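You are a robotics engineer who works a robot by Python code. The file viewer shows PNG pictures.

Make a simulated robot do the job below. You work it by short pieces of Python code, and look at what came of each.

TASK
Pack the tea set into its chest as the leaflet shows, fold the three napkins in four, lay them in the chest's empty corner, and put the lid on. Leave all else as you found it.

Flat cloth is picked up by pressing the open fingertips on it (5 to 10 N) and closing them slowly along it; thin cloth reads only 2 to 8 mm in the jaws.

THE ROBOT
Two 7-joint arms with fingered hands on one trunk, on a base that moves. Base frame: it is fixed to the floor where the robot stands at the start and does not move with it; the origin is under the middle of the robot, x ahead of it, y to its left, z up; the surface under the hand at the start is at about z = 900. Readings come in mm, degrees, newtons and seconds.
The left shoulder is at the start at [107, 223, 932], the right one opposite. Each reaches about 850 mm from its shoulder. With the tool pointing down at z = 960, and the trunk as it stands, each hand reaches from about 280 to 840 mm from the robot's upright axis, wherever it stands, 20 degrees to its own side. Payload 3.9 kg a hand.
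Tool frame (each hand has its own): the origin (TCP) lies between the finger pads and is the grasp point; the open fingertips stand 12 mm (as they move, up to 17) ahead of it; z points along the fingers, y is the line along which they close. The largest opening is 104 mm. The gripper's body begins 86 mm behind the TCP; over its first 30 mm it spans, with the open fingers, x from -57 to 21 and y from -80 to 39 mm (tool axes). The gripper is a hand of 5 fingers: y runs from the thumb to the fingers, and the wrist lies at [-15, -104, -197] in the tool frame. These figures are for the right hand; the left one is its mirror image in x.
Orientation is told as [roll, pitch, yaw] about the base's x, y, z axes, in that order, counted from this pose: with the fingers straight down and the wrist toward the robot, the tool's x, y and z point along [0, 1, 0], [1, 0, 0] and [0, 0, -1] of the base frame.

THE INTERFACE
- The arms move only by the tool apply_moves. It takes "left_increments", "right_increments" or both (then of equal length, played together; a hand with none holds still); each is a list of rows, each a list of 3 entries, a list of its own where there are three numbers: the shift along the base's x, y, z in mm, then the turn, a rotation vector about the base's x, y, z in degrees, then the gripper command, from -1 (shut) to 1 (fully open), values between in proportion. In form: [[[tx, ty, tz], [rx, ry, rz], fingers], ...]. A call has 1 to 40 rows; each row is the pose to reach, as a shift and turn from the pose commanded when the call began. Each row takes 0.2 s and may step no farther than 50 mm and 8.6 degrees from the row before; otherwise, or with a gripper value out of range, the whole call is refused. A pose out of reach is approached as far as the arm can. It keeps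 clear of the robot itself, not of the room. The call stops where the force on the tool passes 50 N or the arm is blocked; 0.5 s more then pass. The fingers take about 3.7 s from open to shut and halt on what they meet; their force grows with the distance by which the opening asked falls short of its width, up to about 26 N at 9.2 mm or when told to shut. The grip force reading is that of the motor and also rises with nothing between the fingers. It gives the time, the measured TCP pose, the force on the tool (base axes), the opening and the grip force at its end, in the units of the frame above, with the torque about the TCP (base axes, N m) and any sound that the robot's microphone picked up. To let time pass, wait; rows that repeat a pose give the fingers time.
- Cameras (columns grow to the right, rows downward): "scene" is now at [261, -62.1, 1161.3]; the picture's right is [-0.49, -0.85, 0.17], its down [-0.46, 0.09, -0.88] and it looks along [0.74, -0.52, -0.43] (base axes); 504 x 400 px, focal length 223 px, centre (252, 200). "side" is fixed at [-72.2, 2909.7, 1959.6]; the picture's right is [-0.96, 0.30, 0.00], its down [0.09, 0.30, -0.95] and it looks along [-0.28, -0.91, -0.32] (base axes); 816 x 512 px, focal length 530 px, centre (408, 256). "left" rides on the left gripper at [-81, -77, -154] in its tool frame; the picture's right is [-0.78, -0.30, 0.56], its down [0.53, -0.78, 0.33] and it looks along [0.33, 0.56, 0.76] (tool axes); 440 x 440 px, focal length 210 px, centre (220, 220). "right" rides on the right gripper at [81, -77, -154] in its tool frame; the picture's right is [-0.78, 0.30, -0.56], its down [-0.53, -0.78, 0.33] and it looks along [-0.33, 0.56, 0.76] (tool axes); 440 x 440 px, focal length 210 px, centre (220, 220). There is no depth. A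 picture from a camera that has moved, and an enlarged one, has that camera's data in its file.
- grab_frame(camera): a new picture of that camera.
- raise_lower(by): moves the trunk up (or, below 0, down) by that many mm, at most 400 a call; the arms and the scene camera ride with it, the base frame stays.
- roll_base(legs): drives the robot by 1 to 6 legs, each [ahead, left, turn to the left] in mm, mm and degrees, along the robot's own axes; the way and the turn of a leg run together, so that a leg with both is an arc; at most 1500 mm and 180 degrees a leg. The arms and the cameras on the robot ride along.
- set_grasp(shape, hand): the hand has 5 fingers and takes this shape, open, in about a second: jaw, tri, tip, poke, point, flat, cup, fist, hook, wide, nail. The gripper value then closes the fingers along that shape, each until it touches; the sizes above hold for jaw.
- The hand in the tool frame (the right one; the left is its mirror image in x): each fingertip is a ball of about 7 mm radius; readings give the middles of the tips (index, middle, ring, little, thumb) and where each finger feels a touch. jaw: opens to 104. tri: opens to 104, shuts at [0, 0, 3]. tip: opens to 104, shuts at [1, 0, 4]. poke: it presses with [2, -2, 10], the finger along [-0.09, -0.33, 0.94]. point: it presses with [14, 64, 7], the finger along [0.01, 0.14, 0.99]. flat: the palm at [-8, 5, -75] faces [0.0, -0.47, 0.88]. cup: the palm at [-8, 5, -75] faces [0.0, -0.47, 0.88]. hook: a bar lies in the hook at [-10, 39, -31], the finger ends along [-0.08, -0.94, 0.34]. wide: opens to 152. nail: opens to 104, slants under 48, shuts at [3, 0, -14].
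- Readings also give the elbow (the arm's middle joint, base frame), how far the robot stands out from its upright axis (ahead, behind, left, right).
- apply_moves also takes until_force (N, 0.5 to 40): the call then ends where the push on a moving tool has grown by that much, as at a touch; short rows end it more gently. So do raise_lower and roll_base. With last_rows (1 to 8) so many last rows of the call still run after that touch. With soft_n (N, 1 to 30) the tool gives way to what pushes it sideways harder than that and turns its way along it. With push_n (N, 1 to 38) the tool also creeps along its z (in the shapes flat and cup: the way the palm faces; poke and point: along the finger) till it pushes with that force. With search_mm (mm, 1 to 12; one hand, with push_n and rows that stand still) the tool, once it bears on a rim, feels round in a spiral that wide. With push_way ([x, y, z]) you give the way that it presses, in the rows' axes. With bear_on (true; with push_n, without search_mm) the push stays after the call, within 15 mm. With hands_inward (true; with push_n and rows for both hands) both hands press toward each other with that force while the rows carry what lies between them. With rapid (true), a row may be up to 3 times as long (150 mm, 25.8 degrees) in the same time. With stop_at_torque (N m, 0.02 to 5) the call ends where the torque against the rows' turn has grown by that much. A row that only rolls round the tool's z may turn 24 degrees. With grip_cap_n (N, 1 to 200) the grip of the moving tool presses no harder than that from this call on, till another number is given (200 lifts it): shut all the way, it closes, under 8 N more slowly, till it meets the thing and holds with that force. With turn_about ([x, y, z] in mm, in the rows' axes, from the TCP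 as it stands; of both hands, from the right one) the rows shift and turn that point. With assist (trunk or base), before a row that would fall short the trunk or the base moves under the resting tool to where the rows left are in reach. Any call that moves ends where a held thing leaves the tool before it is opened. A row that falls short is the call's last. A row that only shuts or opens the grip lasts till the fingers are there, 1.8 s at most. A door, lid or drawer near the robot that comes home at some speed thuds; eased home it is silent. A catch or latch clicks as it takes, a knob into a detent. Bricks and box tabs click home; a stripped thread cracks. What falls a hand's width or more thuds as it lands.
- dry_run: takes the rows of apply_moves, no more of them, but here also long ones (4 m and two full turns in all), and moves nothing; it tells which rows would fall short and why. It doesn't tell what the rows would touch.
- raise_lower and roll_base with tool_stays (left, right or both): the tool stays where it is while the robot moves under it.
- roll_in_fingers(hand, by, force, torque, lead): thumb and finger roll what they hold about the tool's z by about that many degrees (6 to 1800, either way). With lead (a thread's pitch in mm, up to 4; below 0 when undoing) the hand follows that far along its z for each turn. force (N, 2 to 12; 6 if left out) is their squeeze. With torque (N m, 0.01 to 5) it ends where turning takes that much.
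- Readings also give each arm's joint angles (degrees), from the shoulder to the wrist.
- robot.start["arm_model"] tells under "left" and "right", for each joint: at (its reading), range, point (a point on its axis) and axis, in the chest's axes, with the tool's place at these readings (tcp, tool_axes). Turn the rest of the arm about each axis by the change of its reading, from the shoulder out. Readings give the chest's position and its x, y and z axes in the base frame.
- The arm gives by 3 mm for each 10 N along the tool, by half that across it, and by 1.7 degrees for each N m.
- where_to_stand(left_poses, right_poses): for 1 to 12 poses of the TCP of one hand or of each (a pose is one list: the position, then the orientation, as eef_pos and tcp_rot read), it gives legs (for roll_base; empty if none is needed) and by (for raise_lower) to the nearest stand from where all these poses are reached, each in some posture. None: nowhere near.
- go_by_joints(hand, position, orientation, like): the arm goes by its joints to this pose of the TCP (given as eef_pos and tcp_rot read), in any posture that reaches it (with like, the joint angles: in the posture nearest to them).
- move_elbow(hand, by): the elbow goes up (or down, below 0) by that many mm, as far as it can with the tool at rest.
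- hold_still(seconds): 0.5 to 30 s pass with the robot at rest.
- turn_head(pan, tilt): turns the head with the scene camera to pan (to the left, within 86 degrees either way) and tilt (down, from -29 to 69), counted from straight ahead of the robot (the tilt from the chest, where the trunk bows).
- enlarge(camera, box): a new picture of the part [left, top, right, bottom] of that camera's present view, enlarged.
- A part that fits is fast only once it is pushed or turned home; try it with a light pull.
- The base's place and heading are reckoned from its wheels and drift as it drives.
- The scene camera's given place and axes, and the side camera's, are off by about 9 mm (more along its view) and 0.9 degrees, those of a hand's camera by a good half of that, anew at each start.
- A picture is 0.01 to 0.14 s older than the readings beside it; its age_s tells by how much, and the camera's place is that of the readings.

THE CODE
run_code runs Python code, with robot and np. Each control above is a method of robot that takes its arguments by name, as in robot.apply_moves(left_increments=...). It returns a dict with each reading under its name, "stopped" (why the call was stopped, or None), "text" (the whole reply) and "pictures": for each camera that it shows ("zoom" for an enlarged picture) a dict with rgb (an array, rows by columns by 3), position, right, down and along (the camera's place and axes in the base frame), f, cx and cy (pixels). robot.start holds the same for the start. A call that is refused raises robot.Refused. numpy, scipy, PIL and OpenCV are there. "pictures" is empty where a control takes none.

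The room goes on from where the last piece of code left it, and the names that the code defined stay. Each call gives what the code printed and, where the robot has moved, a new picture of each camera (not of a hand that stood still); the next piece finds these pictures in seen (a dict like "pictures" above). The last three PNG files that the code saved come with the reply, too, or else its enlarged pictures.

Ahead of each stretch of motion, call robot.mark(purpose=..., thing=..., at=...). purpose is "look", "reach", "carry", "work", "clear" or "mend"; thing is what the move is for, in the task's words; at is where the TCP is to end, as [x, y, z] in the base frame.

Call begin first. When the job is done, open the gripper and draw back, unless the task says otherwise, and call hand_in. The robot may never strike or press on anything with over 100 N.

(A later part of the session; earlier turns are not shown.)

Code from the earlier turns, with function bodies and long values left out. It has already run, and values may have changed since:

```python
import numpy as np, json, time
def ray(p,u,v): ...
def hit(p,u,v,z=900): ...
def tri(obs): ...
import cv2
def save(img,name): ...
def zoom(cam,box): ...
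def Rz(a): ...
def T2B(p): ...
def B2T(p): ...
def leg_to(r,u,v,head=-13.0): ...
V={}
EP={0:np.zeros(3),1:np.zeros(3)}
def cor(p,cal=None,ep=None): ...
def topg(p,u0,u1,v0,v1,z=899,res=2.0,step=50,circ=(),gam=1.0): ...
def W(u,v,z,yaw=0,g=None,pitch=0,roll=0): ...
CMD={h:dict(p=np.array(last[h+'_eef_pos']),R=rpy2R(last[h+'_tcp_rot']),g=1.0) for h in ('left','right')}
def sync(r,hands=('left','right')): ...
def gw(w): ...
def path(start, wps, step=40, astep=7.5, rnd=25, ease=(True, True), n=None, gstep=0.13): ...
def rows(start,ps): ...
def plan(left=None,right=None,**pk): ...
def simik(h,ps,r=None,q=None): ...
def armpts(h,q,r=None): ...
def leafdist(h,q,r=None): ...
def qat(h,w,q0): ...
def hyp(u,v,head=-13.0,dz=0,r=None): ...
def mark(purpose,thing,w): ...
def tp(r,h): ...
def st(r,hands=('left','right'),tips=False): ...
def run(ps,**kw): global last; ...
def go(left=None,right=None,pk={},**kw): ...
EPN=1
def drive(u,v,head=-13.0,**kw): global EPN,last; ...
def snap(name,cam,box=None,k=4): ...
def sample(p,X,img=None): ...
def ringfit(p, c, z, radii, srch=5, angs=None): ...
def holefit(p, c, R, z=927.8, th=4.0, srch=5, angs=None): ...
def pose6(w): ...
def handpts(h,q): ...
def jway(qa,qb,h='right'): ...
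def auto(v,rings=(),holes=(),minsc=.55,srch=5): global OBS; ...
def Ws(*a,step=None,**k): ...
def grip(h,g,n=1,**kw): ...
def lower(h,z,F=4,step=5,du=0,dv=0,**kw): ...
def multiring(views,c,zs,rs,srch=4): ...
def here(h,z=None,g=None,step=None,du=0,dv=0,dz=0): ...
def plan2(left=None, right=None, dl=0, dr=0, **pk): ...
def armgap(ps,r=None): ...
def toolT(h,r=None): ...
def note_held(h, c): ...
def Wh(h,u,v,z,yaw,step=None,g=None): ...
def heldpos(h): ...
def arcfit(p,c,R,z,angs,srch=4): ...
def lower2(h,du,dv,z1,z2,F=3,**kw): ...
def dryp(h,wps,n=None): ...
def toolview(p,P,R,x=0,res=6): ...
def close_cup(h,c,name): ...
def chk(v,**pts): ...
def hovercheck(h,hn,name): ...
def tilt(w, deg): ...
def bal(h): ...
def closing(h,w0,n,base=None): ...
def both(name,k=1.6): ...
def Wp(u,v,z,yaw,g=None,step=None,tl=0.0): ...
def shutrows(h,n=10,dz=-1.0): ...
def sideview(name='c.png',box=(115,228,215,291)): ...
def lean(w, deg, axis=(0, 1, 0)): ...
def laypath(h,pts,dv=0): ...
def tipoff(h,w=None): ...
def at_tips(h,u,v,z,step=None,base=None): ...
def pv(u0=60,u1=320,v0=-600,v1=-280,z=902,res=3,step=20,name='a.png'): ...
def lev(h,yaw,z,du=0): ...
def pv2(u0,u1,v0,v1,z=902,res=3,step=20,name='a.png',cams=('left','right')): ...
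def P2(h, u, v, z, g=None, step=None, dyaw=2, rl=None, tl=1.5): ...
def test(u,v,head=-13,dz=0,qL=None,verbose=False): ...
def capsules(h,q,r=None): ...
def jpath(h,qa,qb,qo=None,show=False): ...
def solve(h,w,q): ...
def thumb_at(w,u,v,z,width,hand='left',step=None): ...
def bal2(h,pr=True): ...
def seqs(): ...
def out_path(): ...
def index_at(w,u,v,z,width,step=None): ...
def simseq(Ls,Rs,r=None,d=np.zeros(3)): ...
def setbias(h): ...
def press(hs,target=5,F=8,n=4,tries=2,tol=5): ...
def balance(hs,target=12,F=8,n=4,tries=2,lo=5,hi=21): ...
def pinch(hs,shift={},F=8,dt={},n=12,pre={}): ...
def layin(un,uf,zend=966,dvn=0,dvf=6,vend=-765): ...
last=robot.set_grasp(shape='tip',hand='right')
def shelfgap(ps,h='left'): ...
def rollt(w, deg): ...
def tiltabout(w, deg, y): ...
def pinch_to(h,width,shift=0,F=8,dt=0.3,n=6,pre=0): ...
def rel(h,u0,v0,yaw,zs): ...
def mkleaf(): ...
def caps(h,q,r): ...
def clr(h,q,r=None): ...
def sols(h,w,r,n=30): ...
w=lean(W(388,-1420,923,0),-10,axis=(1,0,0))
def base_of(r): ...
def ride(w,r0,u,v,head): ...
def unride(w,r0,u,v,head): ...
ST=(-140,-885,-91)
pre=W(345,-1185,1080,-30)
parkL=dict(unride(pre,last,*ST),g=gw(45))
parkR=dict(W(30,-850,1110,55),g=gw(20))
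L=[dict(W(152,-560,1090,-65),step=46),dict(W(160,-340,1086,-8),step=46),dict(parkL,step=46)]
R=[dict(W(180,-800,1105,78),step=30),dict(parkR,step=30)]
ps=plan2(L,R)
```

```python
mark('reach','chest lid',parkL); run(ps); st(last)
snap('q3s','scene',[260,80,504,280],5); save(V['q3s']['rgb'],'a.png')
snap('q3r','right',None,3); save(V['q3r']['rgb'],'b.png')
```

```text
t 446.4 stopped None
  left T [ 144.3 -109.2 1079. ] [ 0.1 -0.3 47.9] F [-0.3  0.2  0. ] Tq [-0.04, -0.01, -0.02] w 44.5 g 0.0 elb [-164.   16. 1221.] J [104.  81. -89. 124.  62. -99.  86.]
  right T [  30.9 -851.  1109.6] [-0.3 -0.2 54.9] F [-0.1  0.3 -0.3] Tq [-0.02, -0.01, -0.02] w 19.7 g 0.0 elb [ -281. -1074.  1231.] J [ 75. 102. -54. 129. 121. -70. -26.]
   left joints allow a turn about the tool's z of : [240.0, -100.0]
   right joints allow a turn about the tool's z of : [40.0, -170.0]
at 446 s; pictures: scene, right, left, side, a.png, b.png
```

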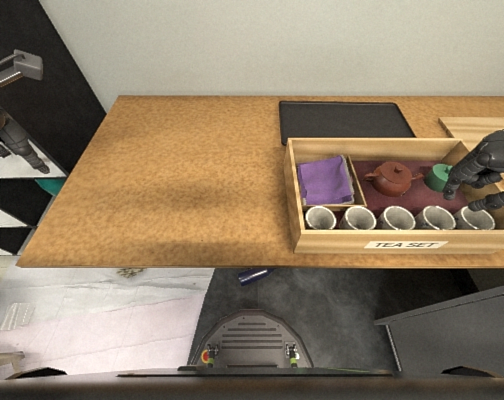

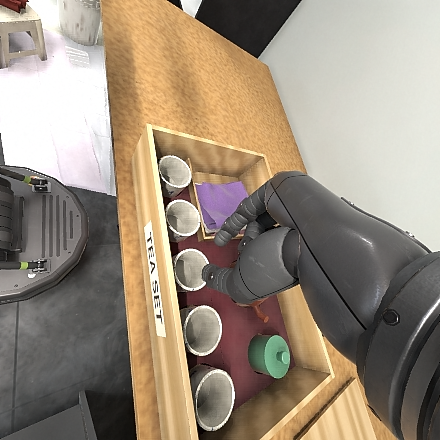

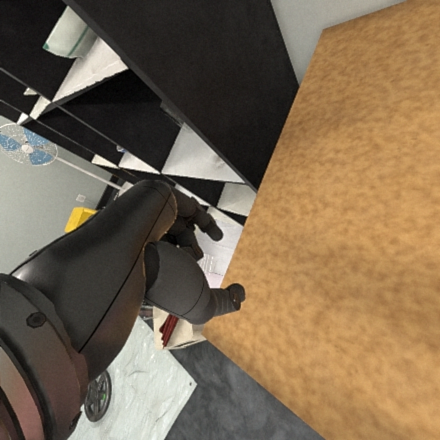

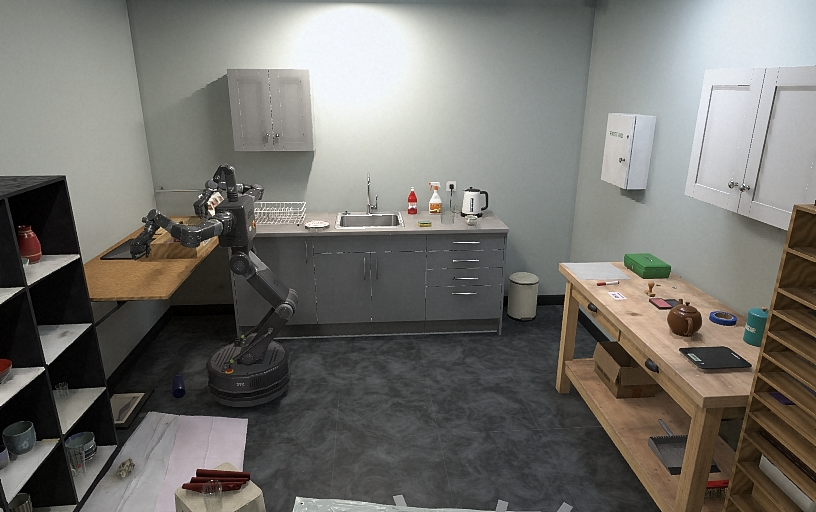

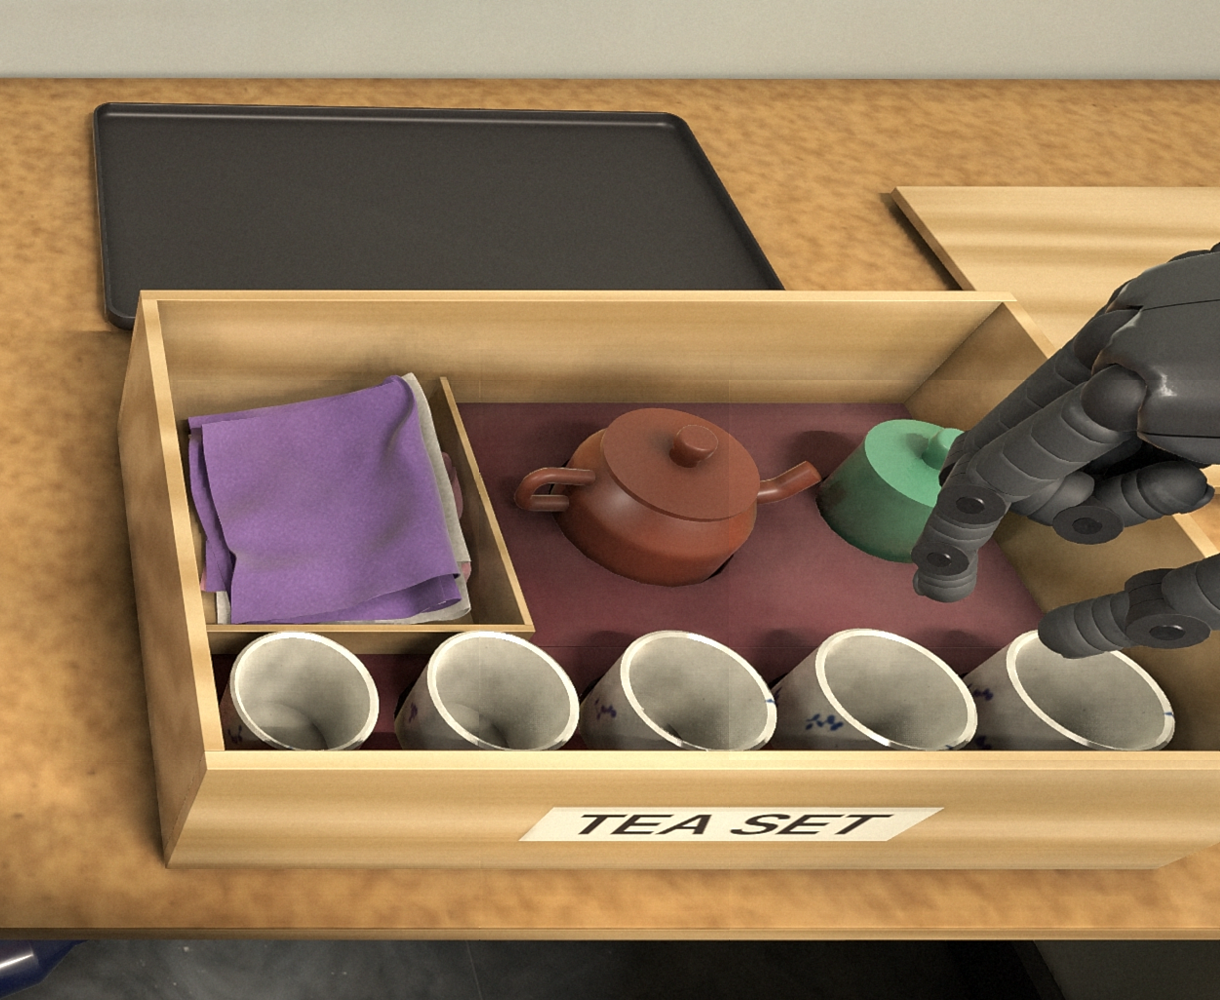

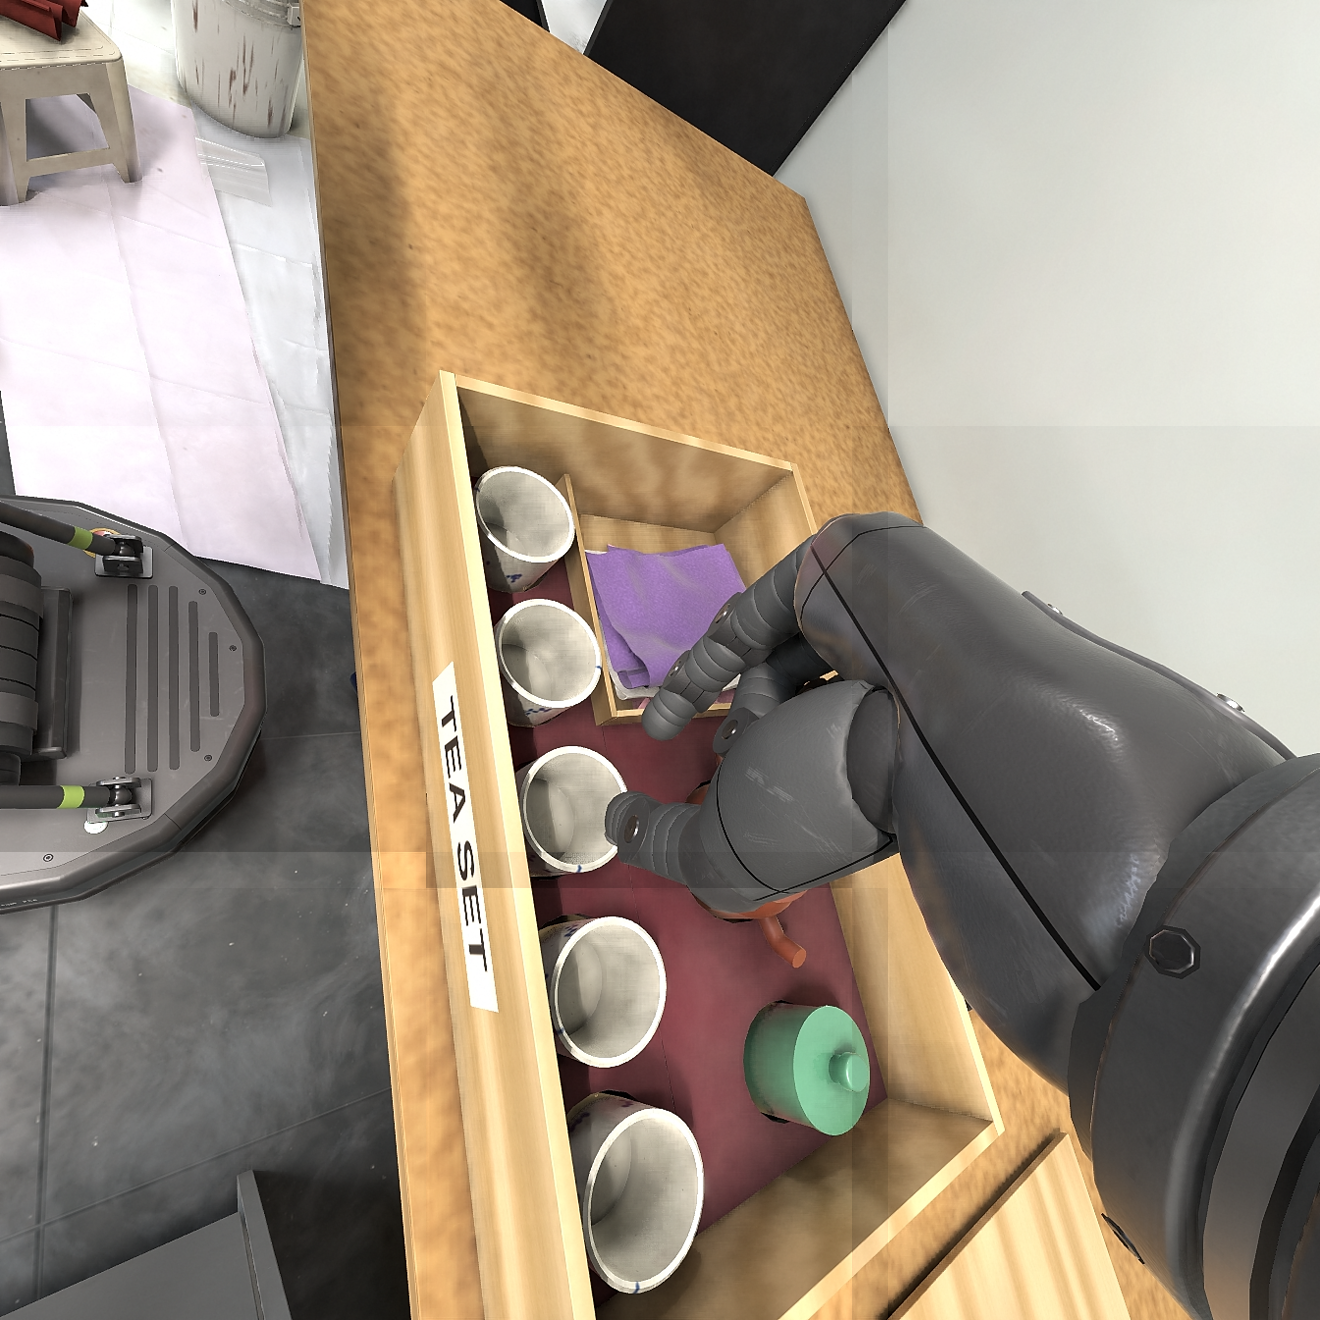

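```python
p=cor(V['q3r']); print('panel foot',B2T(hit(p,238,1175,0)).round(),B2T(hit(p,255,1171,0)).round())
for z in (0,100): print(z,B2T(hit(p,240,1215,z)).round(),B2T(hit(p,0,1295,z)).round())
def pseudo(u,v,head):
    b=T2B([u,v,0]); return {'robot x, y, heading':[b[0],b[1],head]}
MID=(-188,-700,-52)
legs=[leg_to(last,*MID),leg_to(pseudo(*MID),*ST)]; print(np.round(legs,1))
x,y,h=last['robot x, y, heading']; qL=np.array(last['left_joint angles']); qR=np.array(last['right_joint angles'])
for a,l,t in legs:
    for i in range(8):
        for k in range(10):
            hh=np.radians(h+t/160); x+=(a*np.cos(hh)-l*np.sin(hh))/80; y+=(a*np.sin(hh)+l*np.cos(hh))/80; h+=t/80
        b=B2T([x,y,0]); r=hyp(b[0],b[1],h); XL,RL=caps('left',qL,r); XR,RR_=caps('right',qR,r)
        print(b[:2].round(),round(h),'leaf',round(clr('left',qL,r)),round(clr('right',qR,r)),'umax',round((XL[:,0]+RL).max()),'shelf',round((np.hypot(np.maximum(270-XL[:,0],0),np.maximum(12-XL[:,1],0))-RL).min()),'R vmin',round((XR[:,1]-RR_).min()),'zmin',round((XL[:,2]-RL).min()),round((XR[:,2]-RR_).min()))
```

```text
panel foot [  -32. -1199.     0.] [  -11. -1202.     0.]
0 [  -30. -1248.     0.] [ -268. -1221.     0.]
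100 [  -34. -1218.   100.] [ -253. -1193.   100.]
[[ 119.6 -150.6  -39.1]
 [ 186.4  -56.8  -39. ]]
[-235. -541.] -18 leaf 947 335 umax 251 shelf 122 R vmin -1148 zmin 1061 1096
[-223. -562.] -23 leaf 908 315 umax 298 shelf 180 R vmin -1160 zmin 1061 1096
[-212. -583.] -28 leaf 849 290 umax 339 shelf 210 R vmin -1169 zmin 1061 1096
[-203. -606.] -32 leaf 789 273 umax 375 shelf 184 R vmin -1175 zmin 1061 1096
[-197. -629.] -37 leaf 728 267 umax 404 shelf 179 R vmin -1178 zmin 1061 1096
[-192. -652.] -42 leaf 665 262 umax 427 shelf 197 R vmin -1180 zmin 1061 1096
[-189. -676.] -47 leaf 601 256 umax 444 shelf 235 R vmin -1202 zmin 1061 1096
[-188. -700.] -52 leaf 536 261 umax 454 shelf 285 R vmin -1221 zmin 1061 1096
[-175. -721.] -57 leaf 478 267 umax 471 shelf 338 R vmin -1233 zmin 1061 1096
[-164. -742.] -62 leaf 419 278 umax 482 shelf 399 R vmin -1243 zmin 1061 1096
[-155. -765.] -67 leaf 359 294 umax 487 shelf 462 R vmin -1250 zmin 1061 1096
[-148. -788.] -72 leaf 299 314 umax 485 shelf 528 R vmin -1259 zmin 1061 1096
[-143. -812.] -76 leaf 239 337 umax 477 shelf 596 R vmin -1270 zmin 1061 1096
[-140. -836.] -81 leaf 179 363 umax 462 shelf 665 R vmin -1278 zmin 1061 1096
[-139. -861.] -86 leaf 122 390 umax 471 shelf 735 R vmin -1283 zmin 1061 1096
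[-140. -885.] -91 leaf 71 419 umax 474 shelf 806 R vmin -1286 zmin 1061 1096
at 446 s; pictures: none, as the robot has not moved
```

```python
mark('reach','chest lid',pre)
last=robot.set_grasp(shape='jaw',hand='left'); CMD['left']['g']=1.0
last=robot.roll_base(legs=legs); sync(last); EPN+=1; EP[EPN]=EP[EPN-1].copy()
print('base',B2T(list(last['robot x, y, heading'][:2])+[0]),last['robot x, y, heading'][2],last['stopped']); st(last,tips=True); print(EPN,EP[EPN])
```

```text
base [-141.1 -888.1    0. ] -90.7 None
t 451.5 stopped None
  left T [  348.2 -1183.8  1079.3] [  0.   -0.3 -29.9] F [ 0.4  0.2 -0.2] Tq [-0.02, 0.05, -0.02] w 98.3 g 0.1 elb [ 405. -858. 1221.] J [104.  81. -89. 124.  62. -99.  86.]
    tips [[-6.2, 56.8, 4.0], [10.2, 57.7, 4.7], [28.0, 59.1, 0.0], [42.9, 57.0, -18.8], [-0.1, -60.0, 2.0]]
  right T [ -400.7 -1229.2  1109.5] [ -0.3  -0.3 -22.9] F [ 0.2  0.3 -0.2] Tq [-0.03, 0.02, -0.02] w 19.7 g 0.0 elb [-685. -973. 1231.] J [ 75. 102. -54. 129. 121. -70. -26.]
    tips [[0.2, 17.5, 4.0], [-8.7, -3.6, -47.3], [-24.8, -7.0, -55.5], [-36.2, -8.8, -61.9], [0.2, -18.2, 2.8]]
10 [0. 0. 0.]
at 452 s; pictures: scene, right, left, side
```

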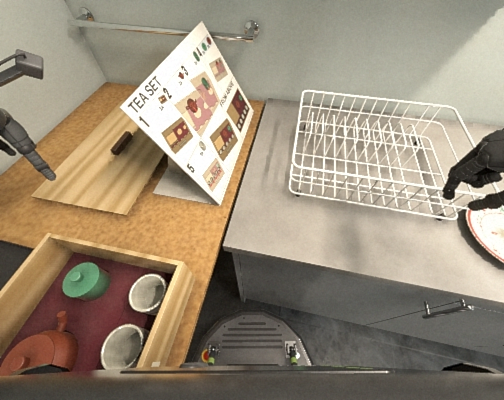

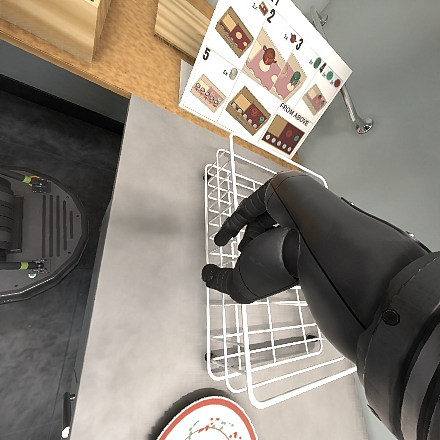

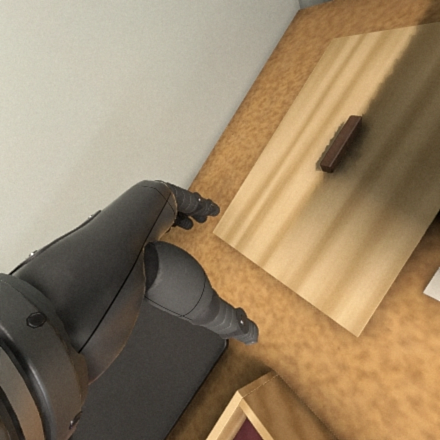

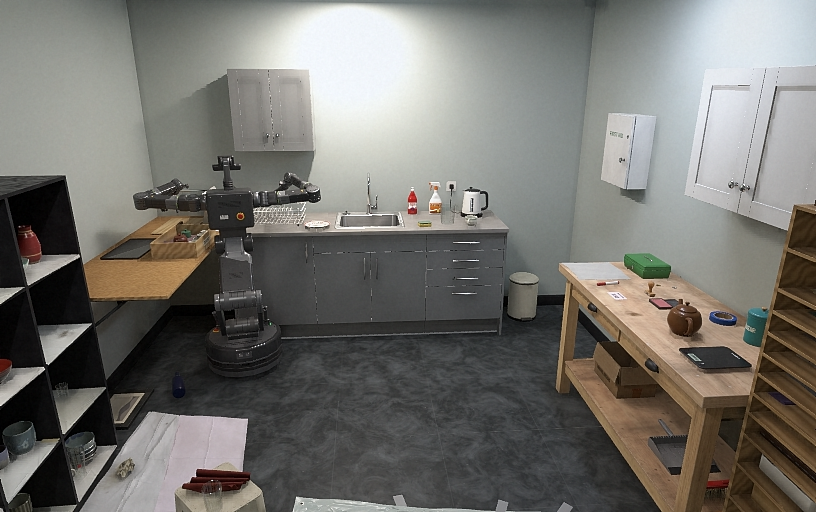

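```python
snap('L1s','scene',[20,10,270,230],5); save(V['L1s']['rgb'],'a.png')
snap('L1l','left',[200,10,440,350],4); save(V['L1l']['rgb'],'b.png')
snap('L1r','right',[160,0,370,170],5); save(V['L1r']['rgb'],'c.png')
```

```text
at 452 s; pictures: a.png, b.png, c.png
```

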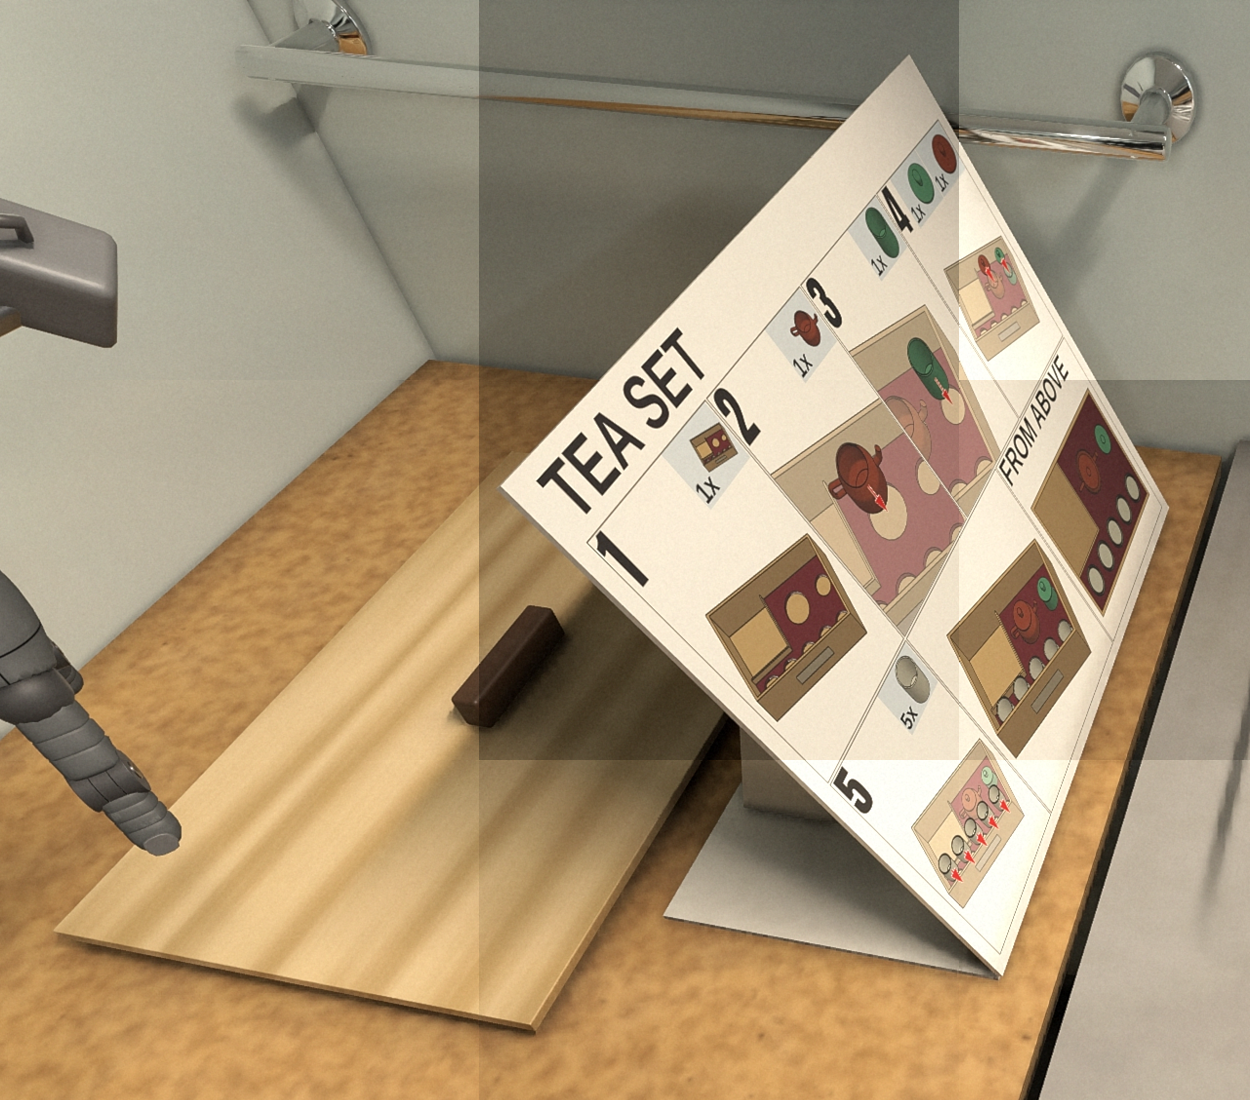

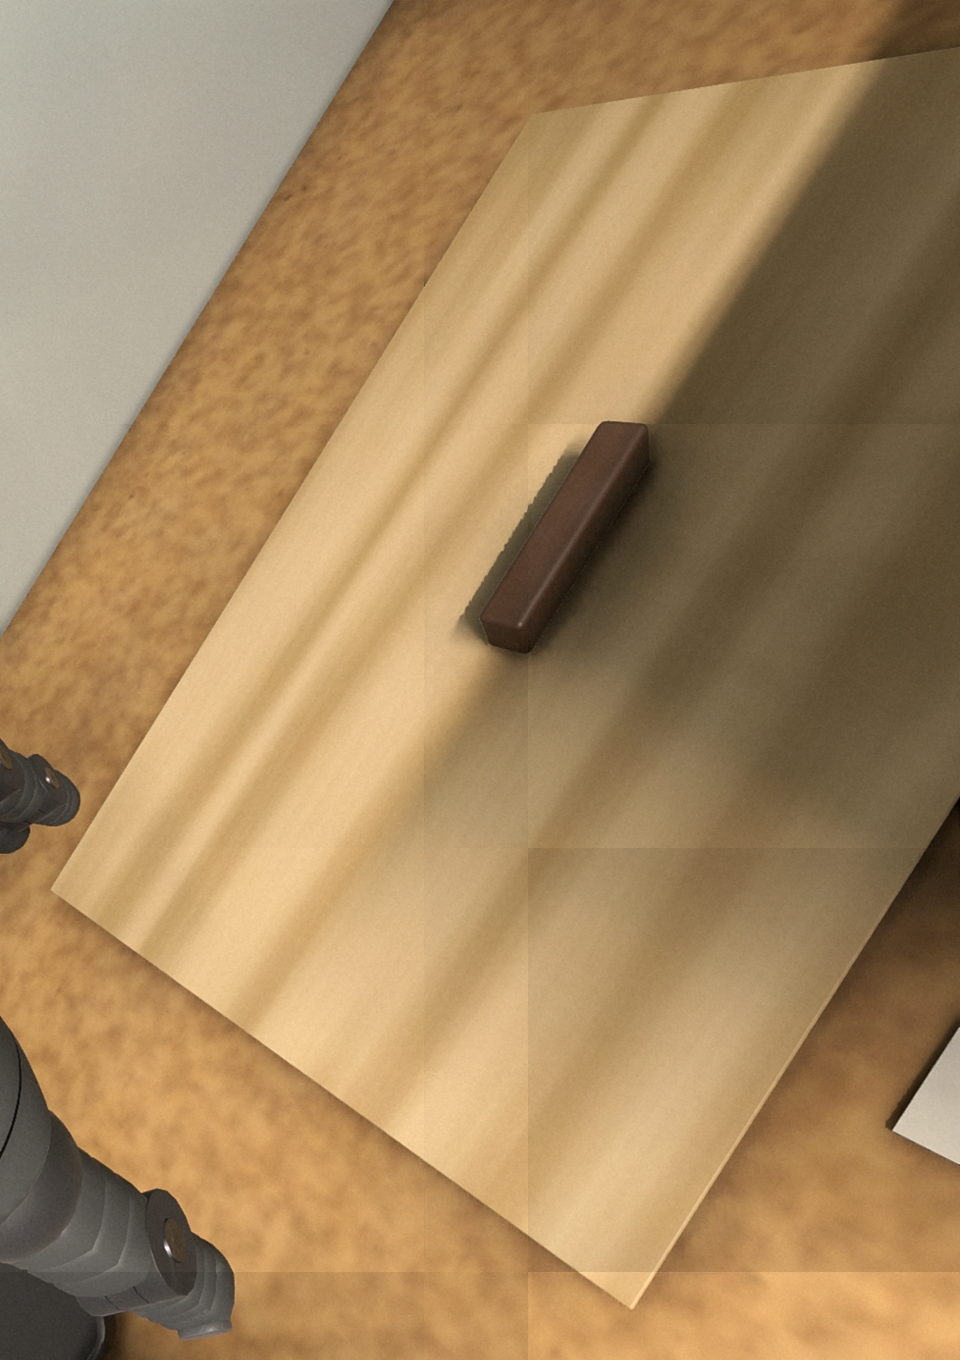

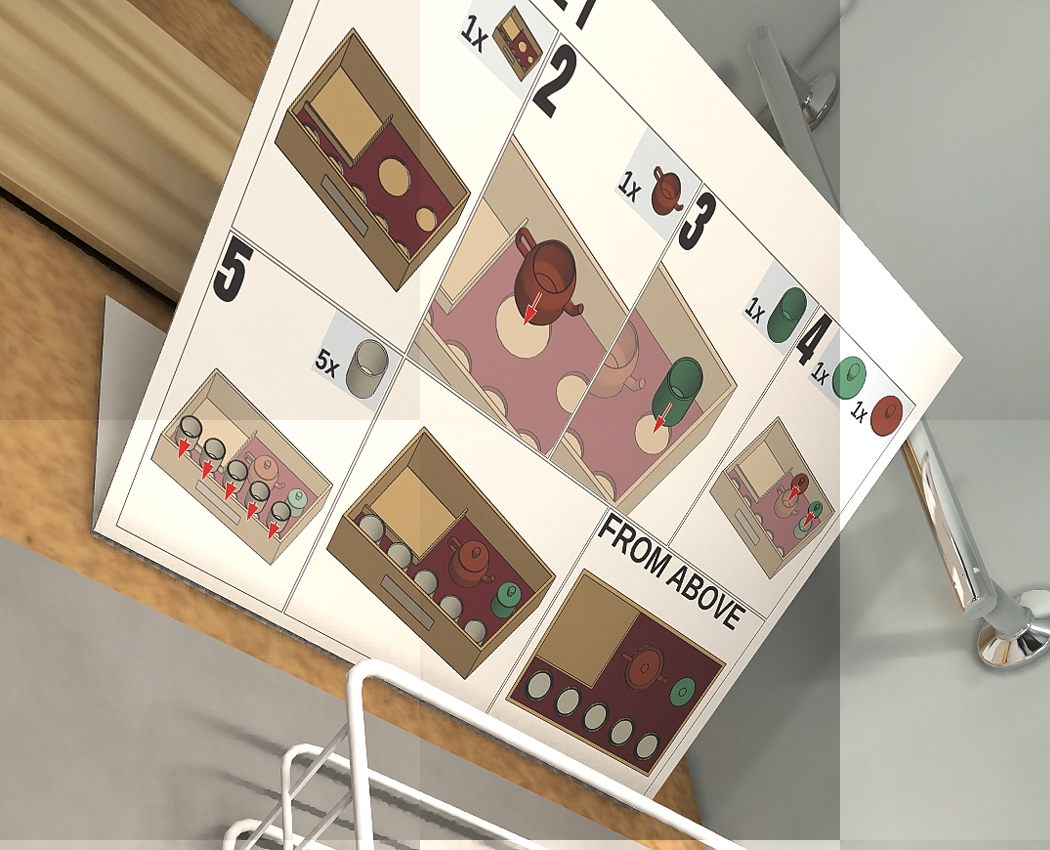

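```python
s,l,r_=cor(V['L1s']),cor(V['L1l']),cor(V['L1r'])
for n,a,b in [('FL',(54,931),(51,888)),('NL',(533,1025),(631,1308)),('hLF',(451,699),(480,613)),('hLN',(473,706),(522,626)),('hRF',(526,605),(602,421)),('hRN',(549,607),(646,424)),('bLN',(490,727),(529,654)),('bLF',(469,724),(487,643))]:
    X,e=tri([(s,*a),(l,*b)]); print(n,B2T(X).round(1),np.round(e,1))
for z in (909,911,913): print(z,[B2T(hit(l,*b,z))[:2].round(1) for b in [(51,888),(631,1308),(528,114)]],[B2T(hit(s,*b,z))[:2].round(1) for b in [(54,931),(533,1025)]])
X,e=tri([(s,909,55),(r_,963,357)]); print('leaf TR',B2T(X).round(),e)
X,e=tri([(s,1003,975),(r_,93,528)]); print('leaf BL',B2T(X).round(),e)
X,e=tri([(s,664,915),(r_,105,296)]); print('plate',B2T(X).round(),e)
o,d=ray(s,499,487); print([B2T(o+d*(z-o[2])/d[2]).round() for z in (1160,1168,1176)])
save(np.hstack([topg(V['L1l'],340,440,-1480,-1340,z=928,res=5,step=20),topg(V['L1s'],340,440,-1480,-1340,z=928,res=5,step=20)]),'a.png')
z=zoom('scene',[110,195,150,225]); save(cv2.resize(z['rgb'],None,fx=2,fy=2),'b.png')
```

```text
FL [  517.  -1179.8   914.9] [0.6 0.6]
NL [  242.3 -1181.1   913. ] [1.1 1.1]
hLF [  390.2 -1365.4   934.5] [0.3 0.3]
hLN [  373.3 -1363.2   935.1] [0.6 0.6]
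hRF [  388.3 -1449.    938.1] [0.4 0.4]
hRN [  372.8 -1449.5   938.3] [0.8 0.8]
bLN [  371.6 -1362.2   918.6] [0.5 0.5]
bLF [  390.1 -1364.6   914.4] [1.2 1.2]
909 [array([  522.7, -1178.8]), array([  243. , -1179.8]), array([  526.8, -1640.9])] [array([  524.2, -1182.6]), array([  244.7, -1183.7])]
911 [array([  521., -1179.]), array([  243., -1180.]), array([  525. , -1638.3])] [array([  521.5, -1181.7]), array([  243.2, -1182.8])]
913 [array([  519.3, -1179.2]), array([  243. , -1180.2]), array([  523.3, -1635.7])] [array([  518.8, -1180.8]), array([  241.6, -1181.9])]
leaf TR [  172. -1680.  1166.] [0.5350340058632251, 0.5350340058628409]
leaf BL [   22. -1261.   909.] [1.3512471282724259, 1.3512471282726932]
plate [  214. -1262.   905.] [1.5299489121562493, 1.5299489121562608]
[array([  181., -1270.,  1160.]), array([  170., -1260.,  1168.]), array([  160., -1249.,  1176.])]
at 452 s; pictures: a.png, b.png
```

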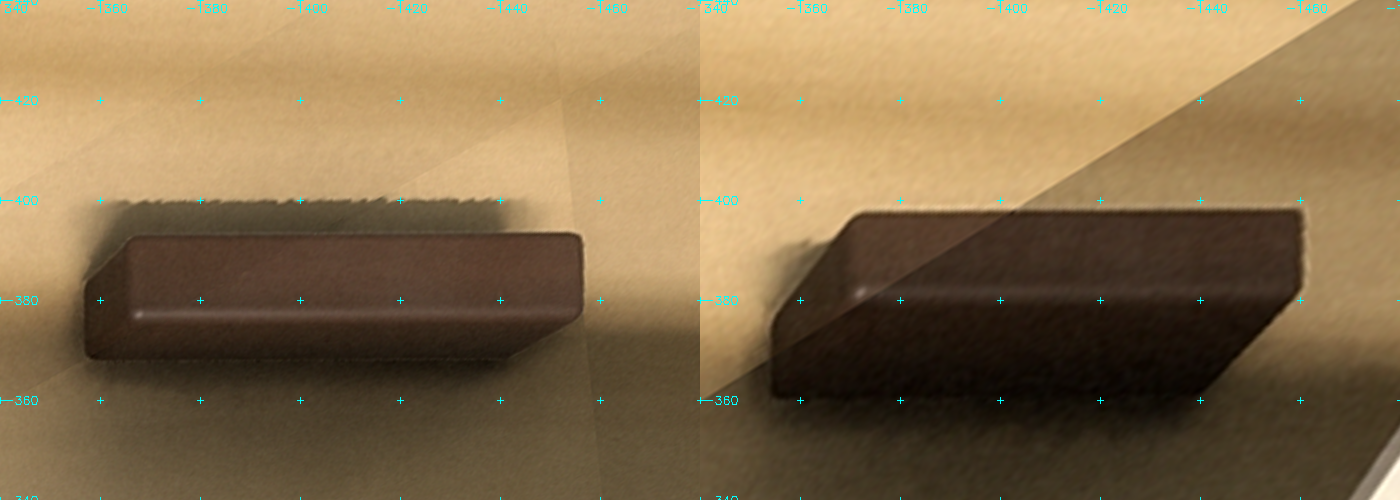

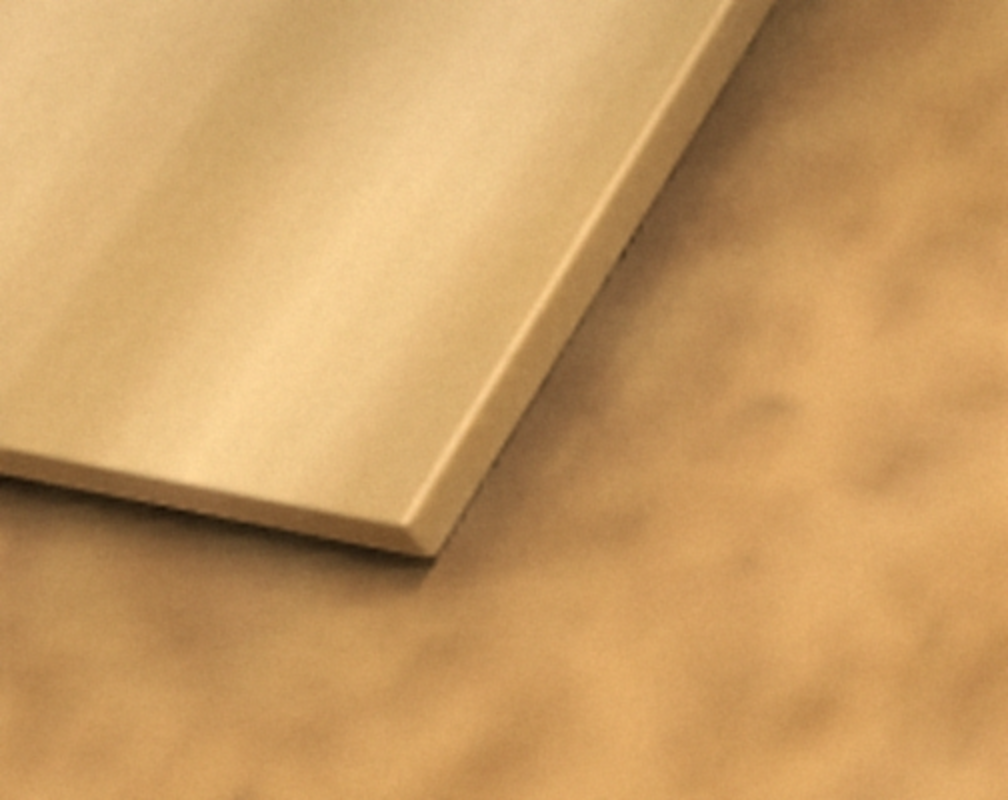

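```python
g0=W(382,-1413,930,0.4,g=gw(46))
L=[dict(W(396,-1330,1035,-10),g=gw(70),step=36),dict(g0,p=T2B([386,-1410,975]),step=24),dict(g0,step=10)]
ps=plan(L); o=simik('left',ps['left']); print(len(o),round(max(x[1] for x in o),1),[round(clr('left',x[0])) for x in o],o[-1][0].round())
print(robot.dry_run(left_increments=rows(CMD['left'],ps['left']))['text'][:200])
```

```text
15 0.3 [67, 67, 74, 81, 79, 76, 68, 60, 54, 50, 49, 49, 50, 52, 54] [ 86.  33. -95.  53.  54. -88. 102.]
every row is in reach
left fingertips at the last pose, as now bent (base frame): [[490.0, -1382.0, 927.0], [496.0, -1366.0, 926.0], [499.0, -1349.0, 930.0], [501.0, -1334.0, 949.0], [377.0, -1351.0,
at 452 s; pictures: scene, side
```

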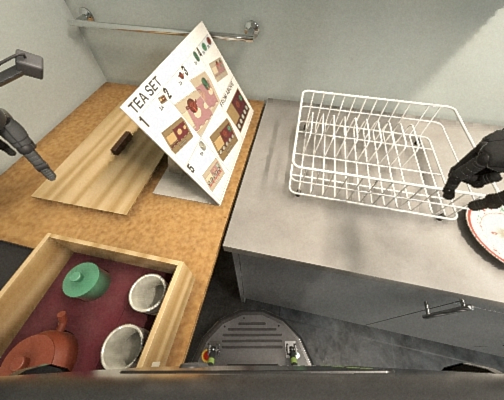

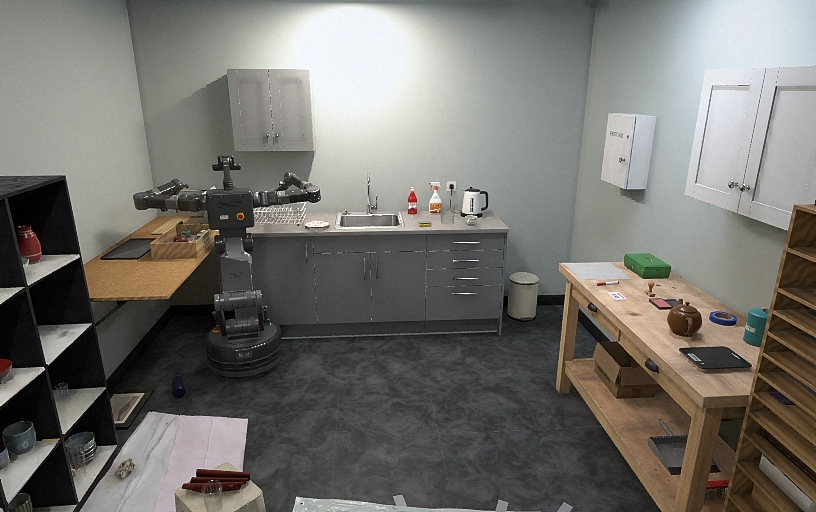

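```python
g0=lean(W(382,-1413,930.5,0.4,g=gw(46)),4)
L=[dict(lean(W(400,-1330,1035,-10),4),g=gw(70),step=34),dict(g0,p=T2B([387,-1410,975]),step=22),dict(g0,step=9)]
ps=plan(L); o=simik('left',ps['left']); print(len(o),round(max(x[1] for x in o),1),[round(clr('left',x[0])) for x in o],o[-1][0].round())
mark('reach','chest lid',g0); run(ps); st(last,['left'],tips=True); setbias('left')
snap('L2s','scene',[20,10,270,230],5); save(V['L2s']['rgb'],'a.png')
snap('L2l','left',[120,150,340,370],4); save(V['L2l']['rgb'],'b.png')
```

```text
16 0.4 [68, 71, 81, 93, 95, 95, 88, 80, 73, 67, 64, 63, 63, 63, 64, 65] [ 86.  33. -95.  51.  58. -87. 100.]
t 455.9 stopped None
  left T [  381.5 -1414.3   929.9] [0.3 4.  0.2] F [0.1 0.2 0. ] Tq [-0.01, 0.03, -0.02] w 46.0 g 0.0 elb [  296. -1100.  1177.] J [ 86.  33. -94.  50.  58. -86.  98.]
    tips [[-6.2, 30.3, 3.8], [11.3, 29.9, 4.5], [26.9, 30.7, -0.6], [42.4, 33.4, -11.1], [0.5, -30.5, 3.6]]
   left joints allow a turn about the tool's z of : [120.0, -20.0]
at 456 s; pictures: scene, left, side, a.png, b.png
```

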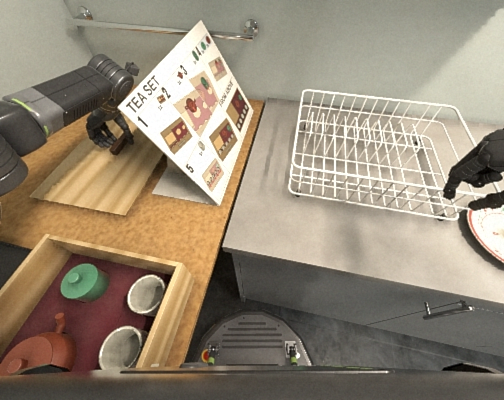

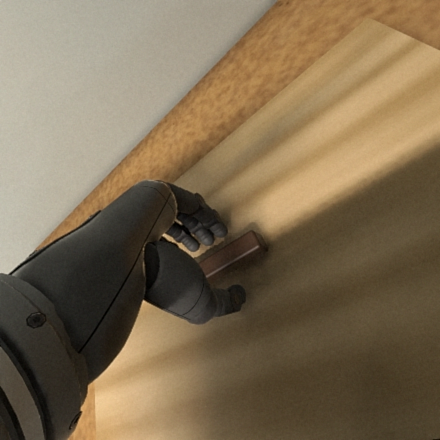

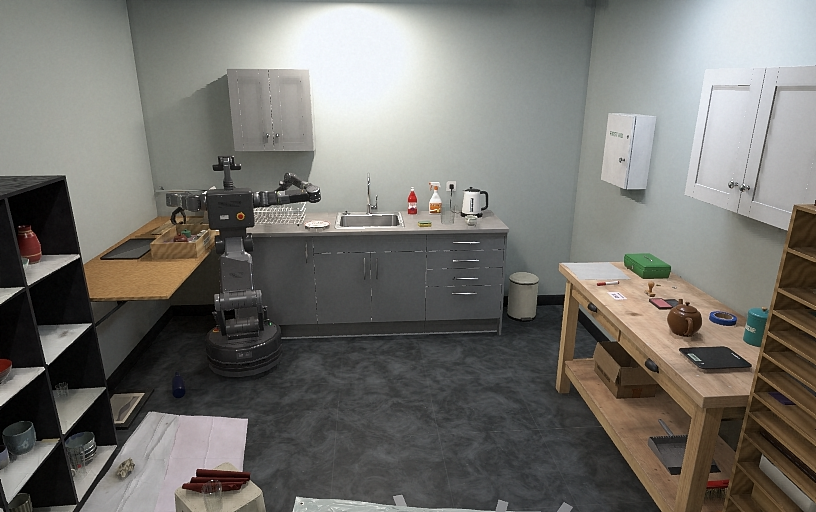

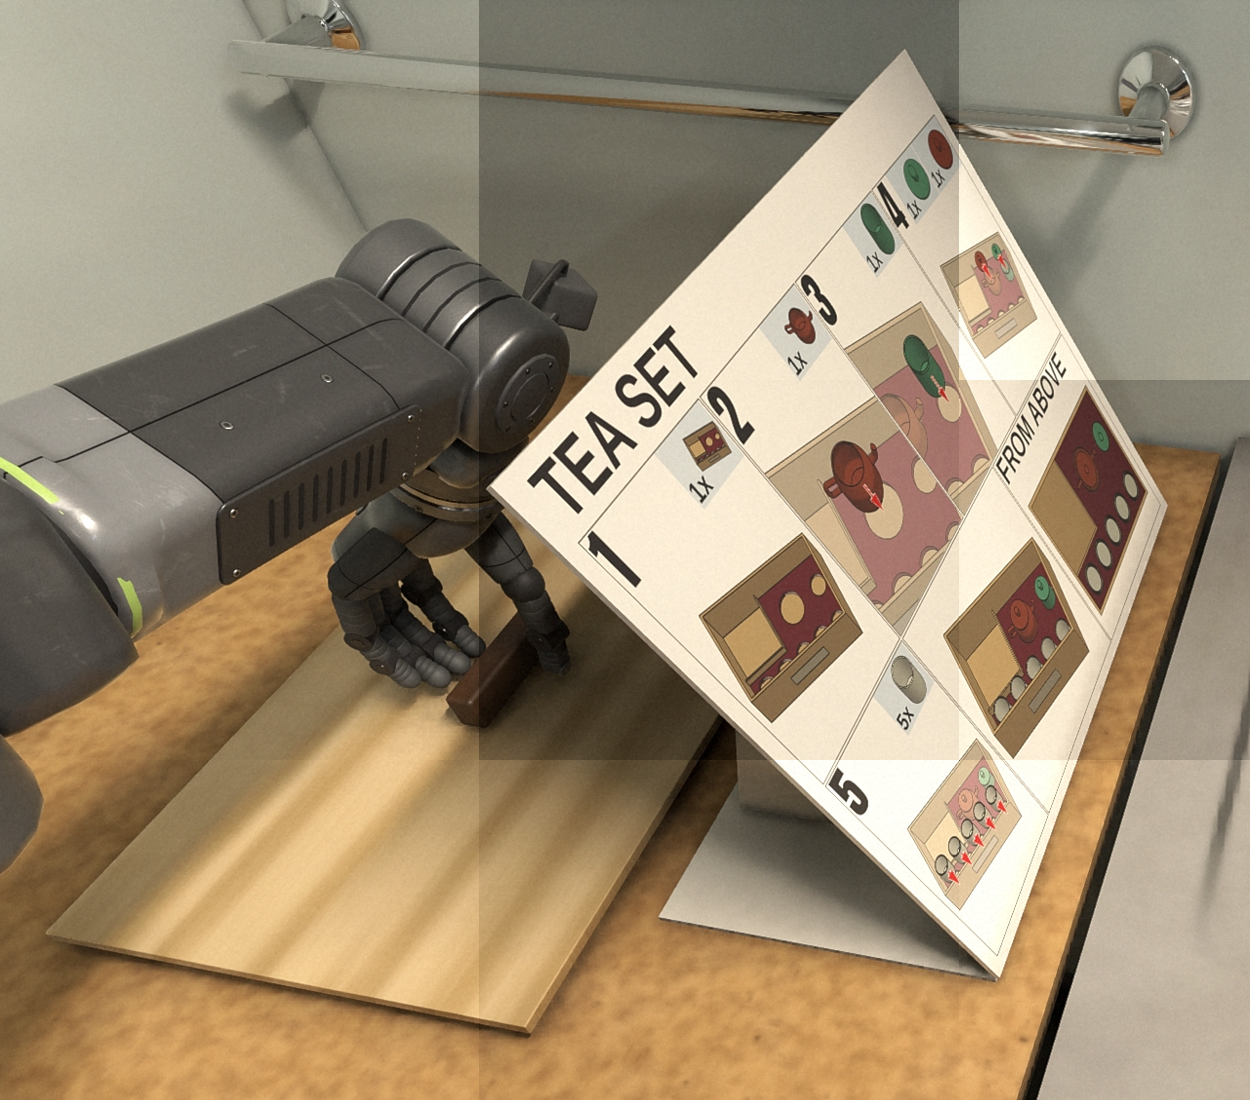

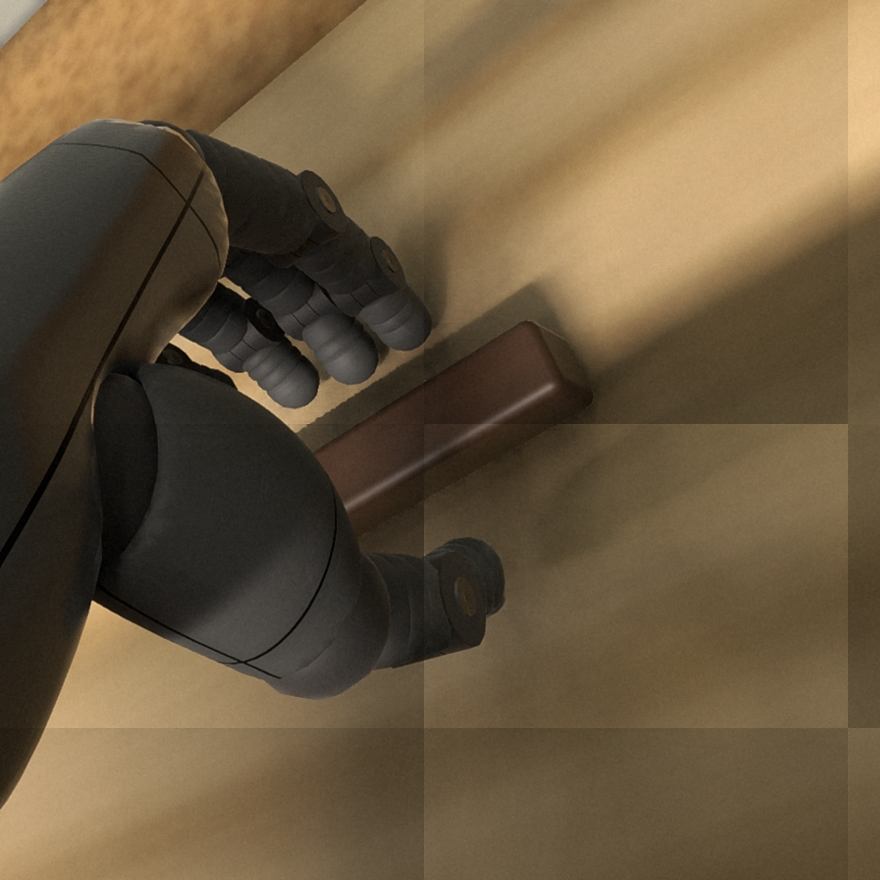

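```python
l2=cor(V['L2l']); l1=cor(V['L1l'])
for n,a,b in [('hRF',(602,421),(528,320)),('hRN',(646,424),(557,389)),('bRN',(651,463),(594,399))]:
    X,e=tri([(l1,*a),(l2,*b)]); print(n,B2T(X).round(1),np.round(e,1))
snap('L2f','left',None,3); X,e=tri([(l1,528,114),(cor(V['L2f']),369*3,16.5*3)]); print('FR',B2T(X).round(1),e)
save(topg(V['L2l'],330,440,-1480,-1360,z=934,res=6,step=20),'a.png')
```

```text
hRF [  389.5 -1451.2   934.4] [0.6 0.6]
hRN [  373.2 -1450.6   935.5] [0.9 0.9]
bRN [  373.6 -1451.2   913.8] [0.1 0.1]
FR [  525.2 -1638.9   909.8] [0.7436633023429221, 0.7436633023425314]
at 456 s; pictures: a.png
```

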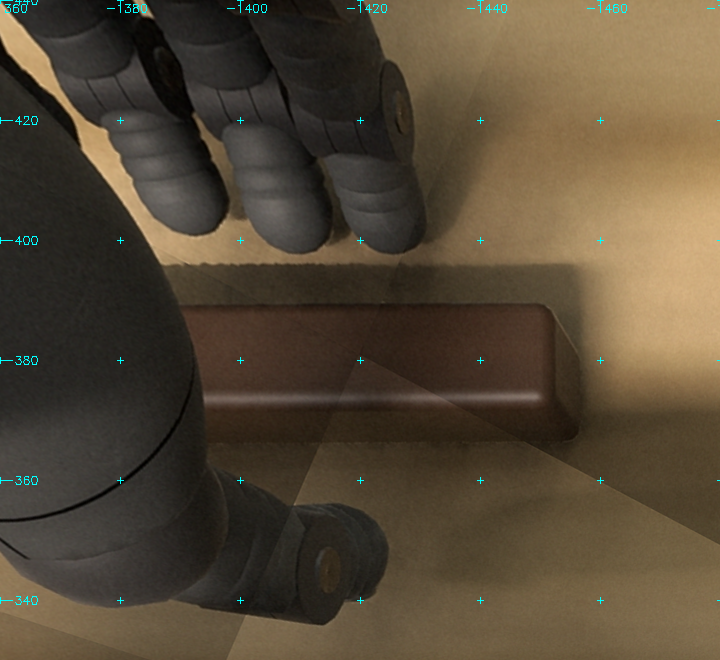

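```python
w=here('left',dz=-3,du=-0.5,dv=0.5,g=-1.0); mark('reach','chest lid',w)
run({'left':[dict(w,g=gw(38)),w,w,w]},grip_cap_n=200); st(last,['left'],tips=True); P0=dict(CMD['left'])
w=here('left',dz=22,step=6); mark('carry','chest lid',w); run(plan([w])); st(last,['left'],tips=True); bal2('left')
snap('L3s','scene',[20,60,200,230],5); save(V['L3s']['rgb'],'a.png'); snap('L3l','left',None,2); save(V['L3l']['rgb'],'b.png')
```

```text
t 458.2 stopped None
  left T [  381.7 -1413.9   927. ] [ 0.3  4.  -0. ] F [0.  0.4 0.1] Tq [-0.04, 0.01, -0.16] w 12.3 g 25.7 elb [  297. -1099.  1176.] J [ 86.  33. -94.  50.  58. -86.  98.]
    tips [[-4.8, 13.9, 4.1], [11.5, 14.1, 3.4], [26.9, 13.6, -0.5], [42.8, 10.8, -13.3], [-0.7, -13.0, 3.6]]
   left_mean force : [-0.01, 0.3, 0.06]
   left_touch : [[-4.9, 9.8, 3.3], [11.5, 8.1, 3.9], [27.3, 7.1, 0.4], [41.8, 7.4, -9.5], [-0.1, -8.8, 1.3]]
   right_mean force : [0.19, 0.14, -0.26]
   left joints allow a turn about the tool's z of : [120.0, -20.0]
t 459.7 stopped None
  left T [  382.3 -1414.2   948.9] [0.3 4.1 0.3] F [ 0.1  0.3 -3.5] Tq [-0.06, 0.03, -0.04] w 12.0 g 26.1 elb [  299. -1098.  1186.] J [ 88.  34. -93.  51.  58. -88.  98.]
    tips [[-4.9, 14.3, 4.3], [10.7, 13.1, 3.7], [26.6, 12.9, -0.4], [43.5, 8.7, -11.4], [-1.9, -11.8, 1.9]]
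   left_touch : [[-5.3, 10.6, 3.5], [10.5, 8.5, 3.8], [27.0, 7.0, -0.1], None, [-0.7, -8.9, 1.7]]
   left joints allow a turn about the tool's z of : [130.0, -20.0]
left push -3.5 cop y -2 x 14 Fy 0.2
at 460 s; pictures: scene, left, side, a.png, b.png
```

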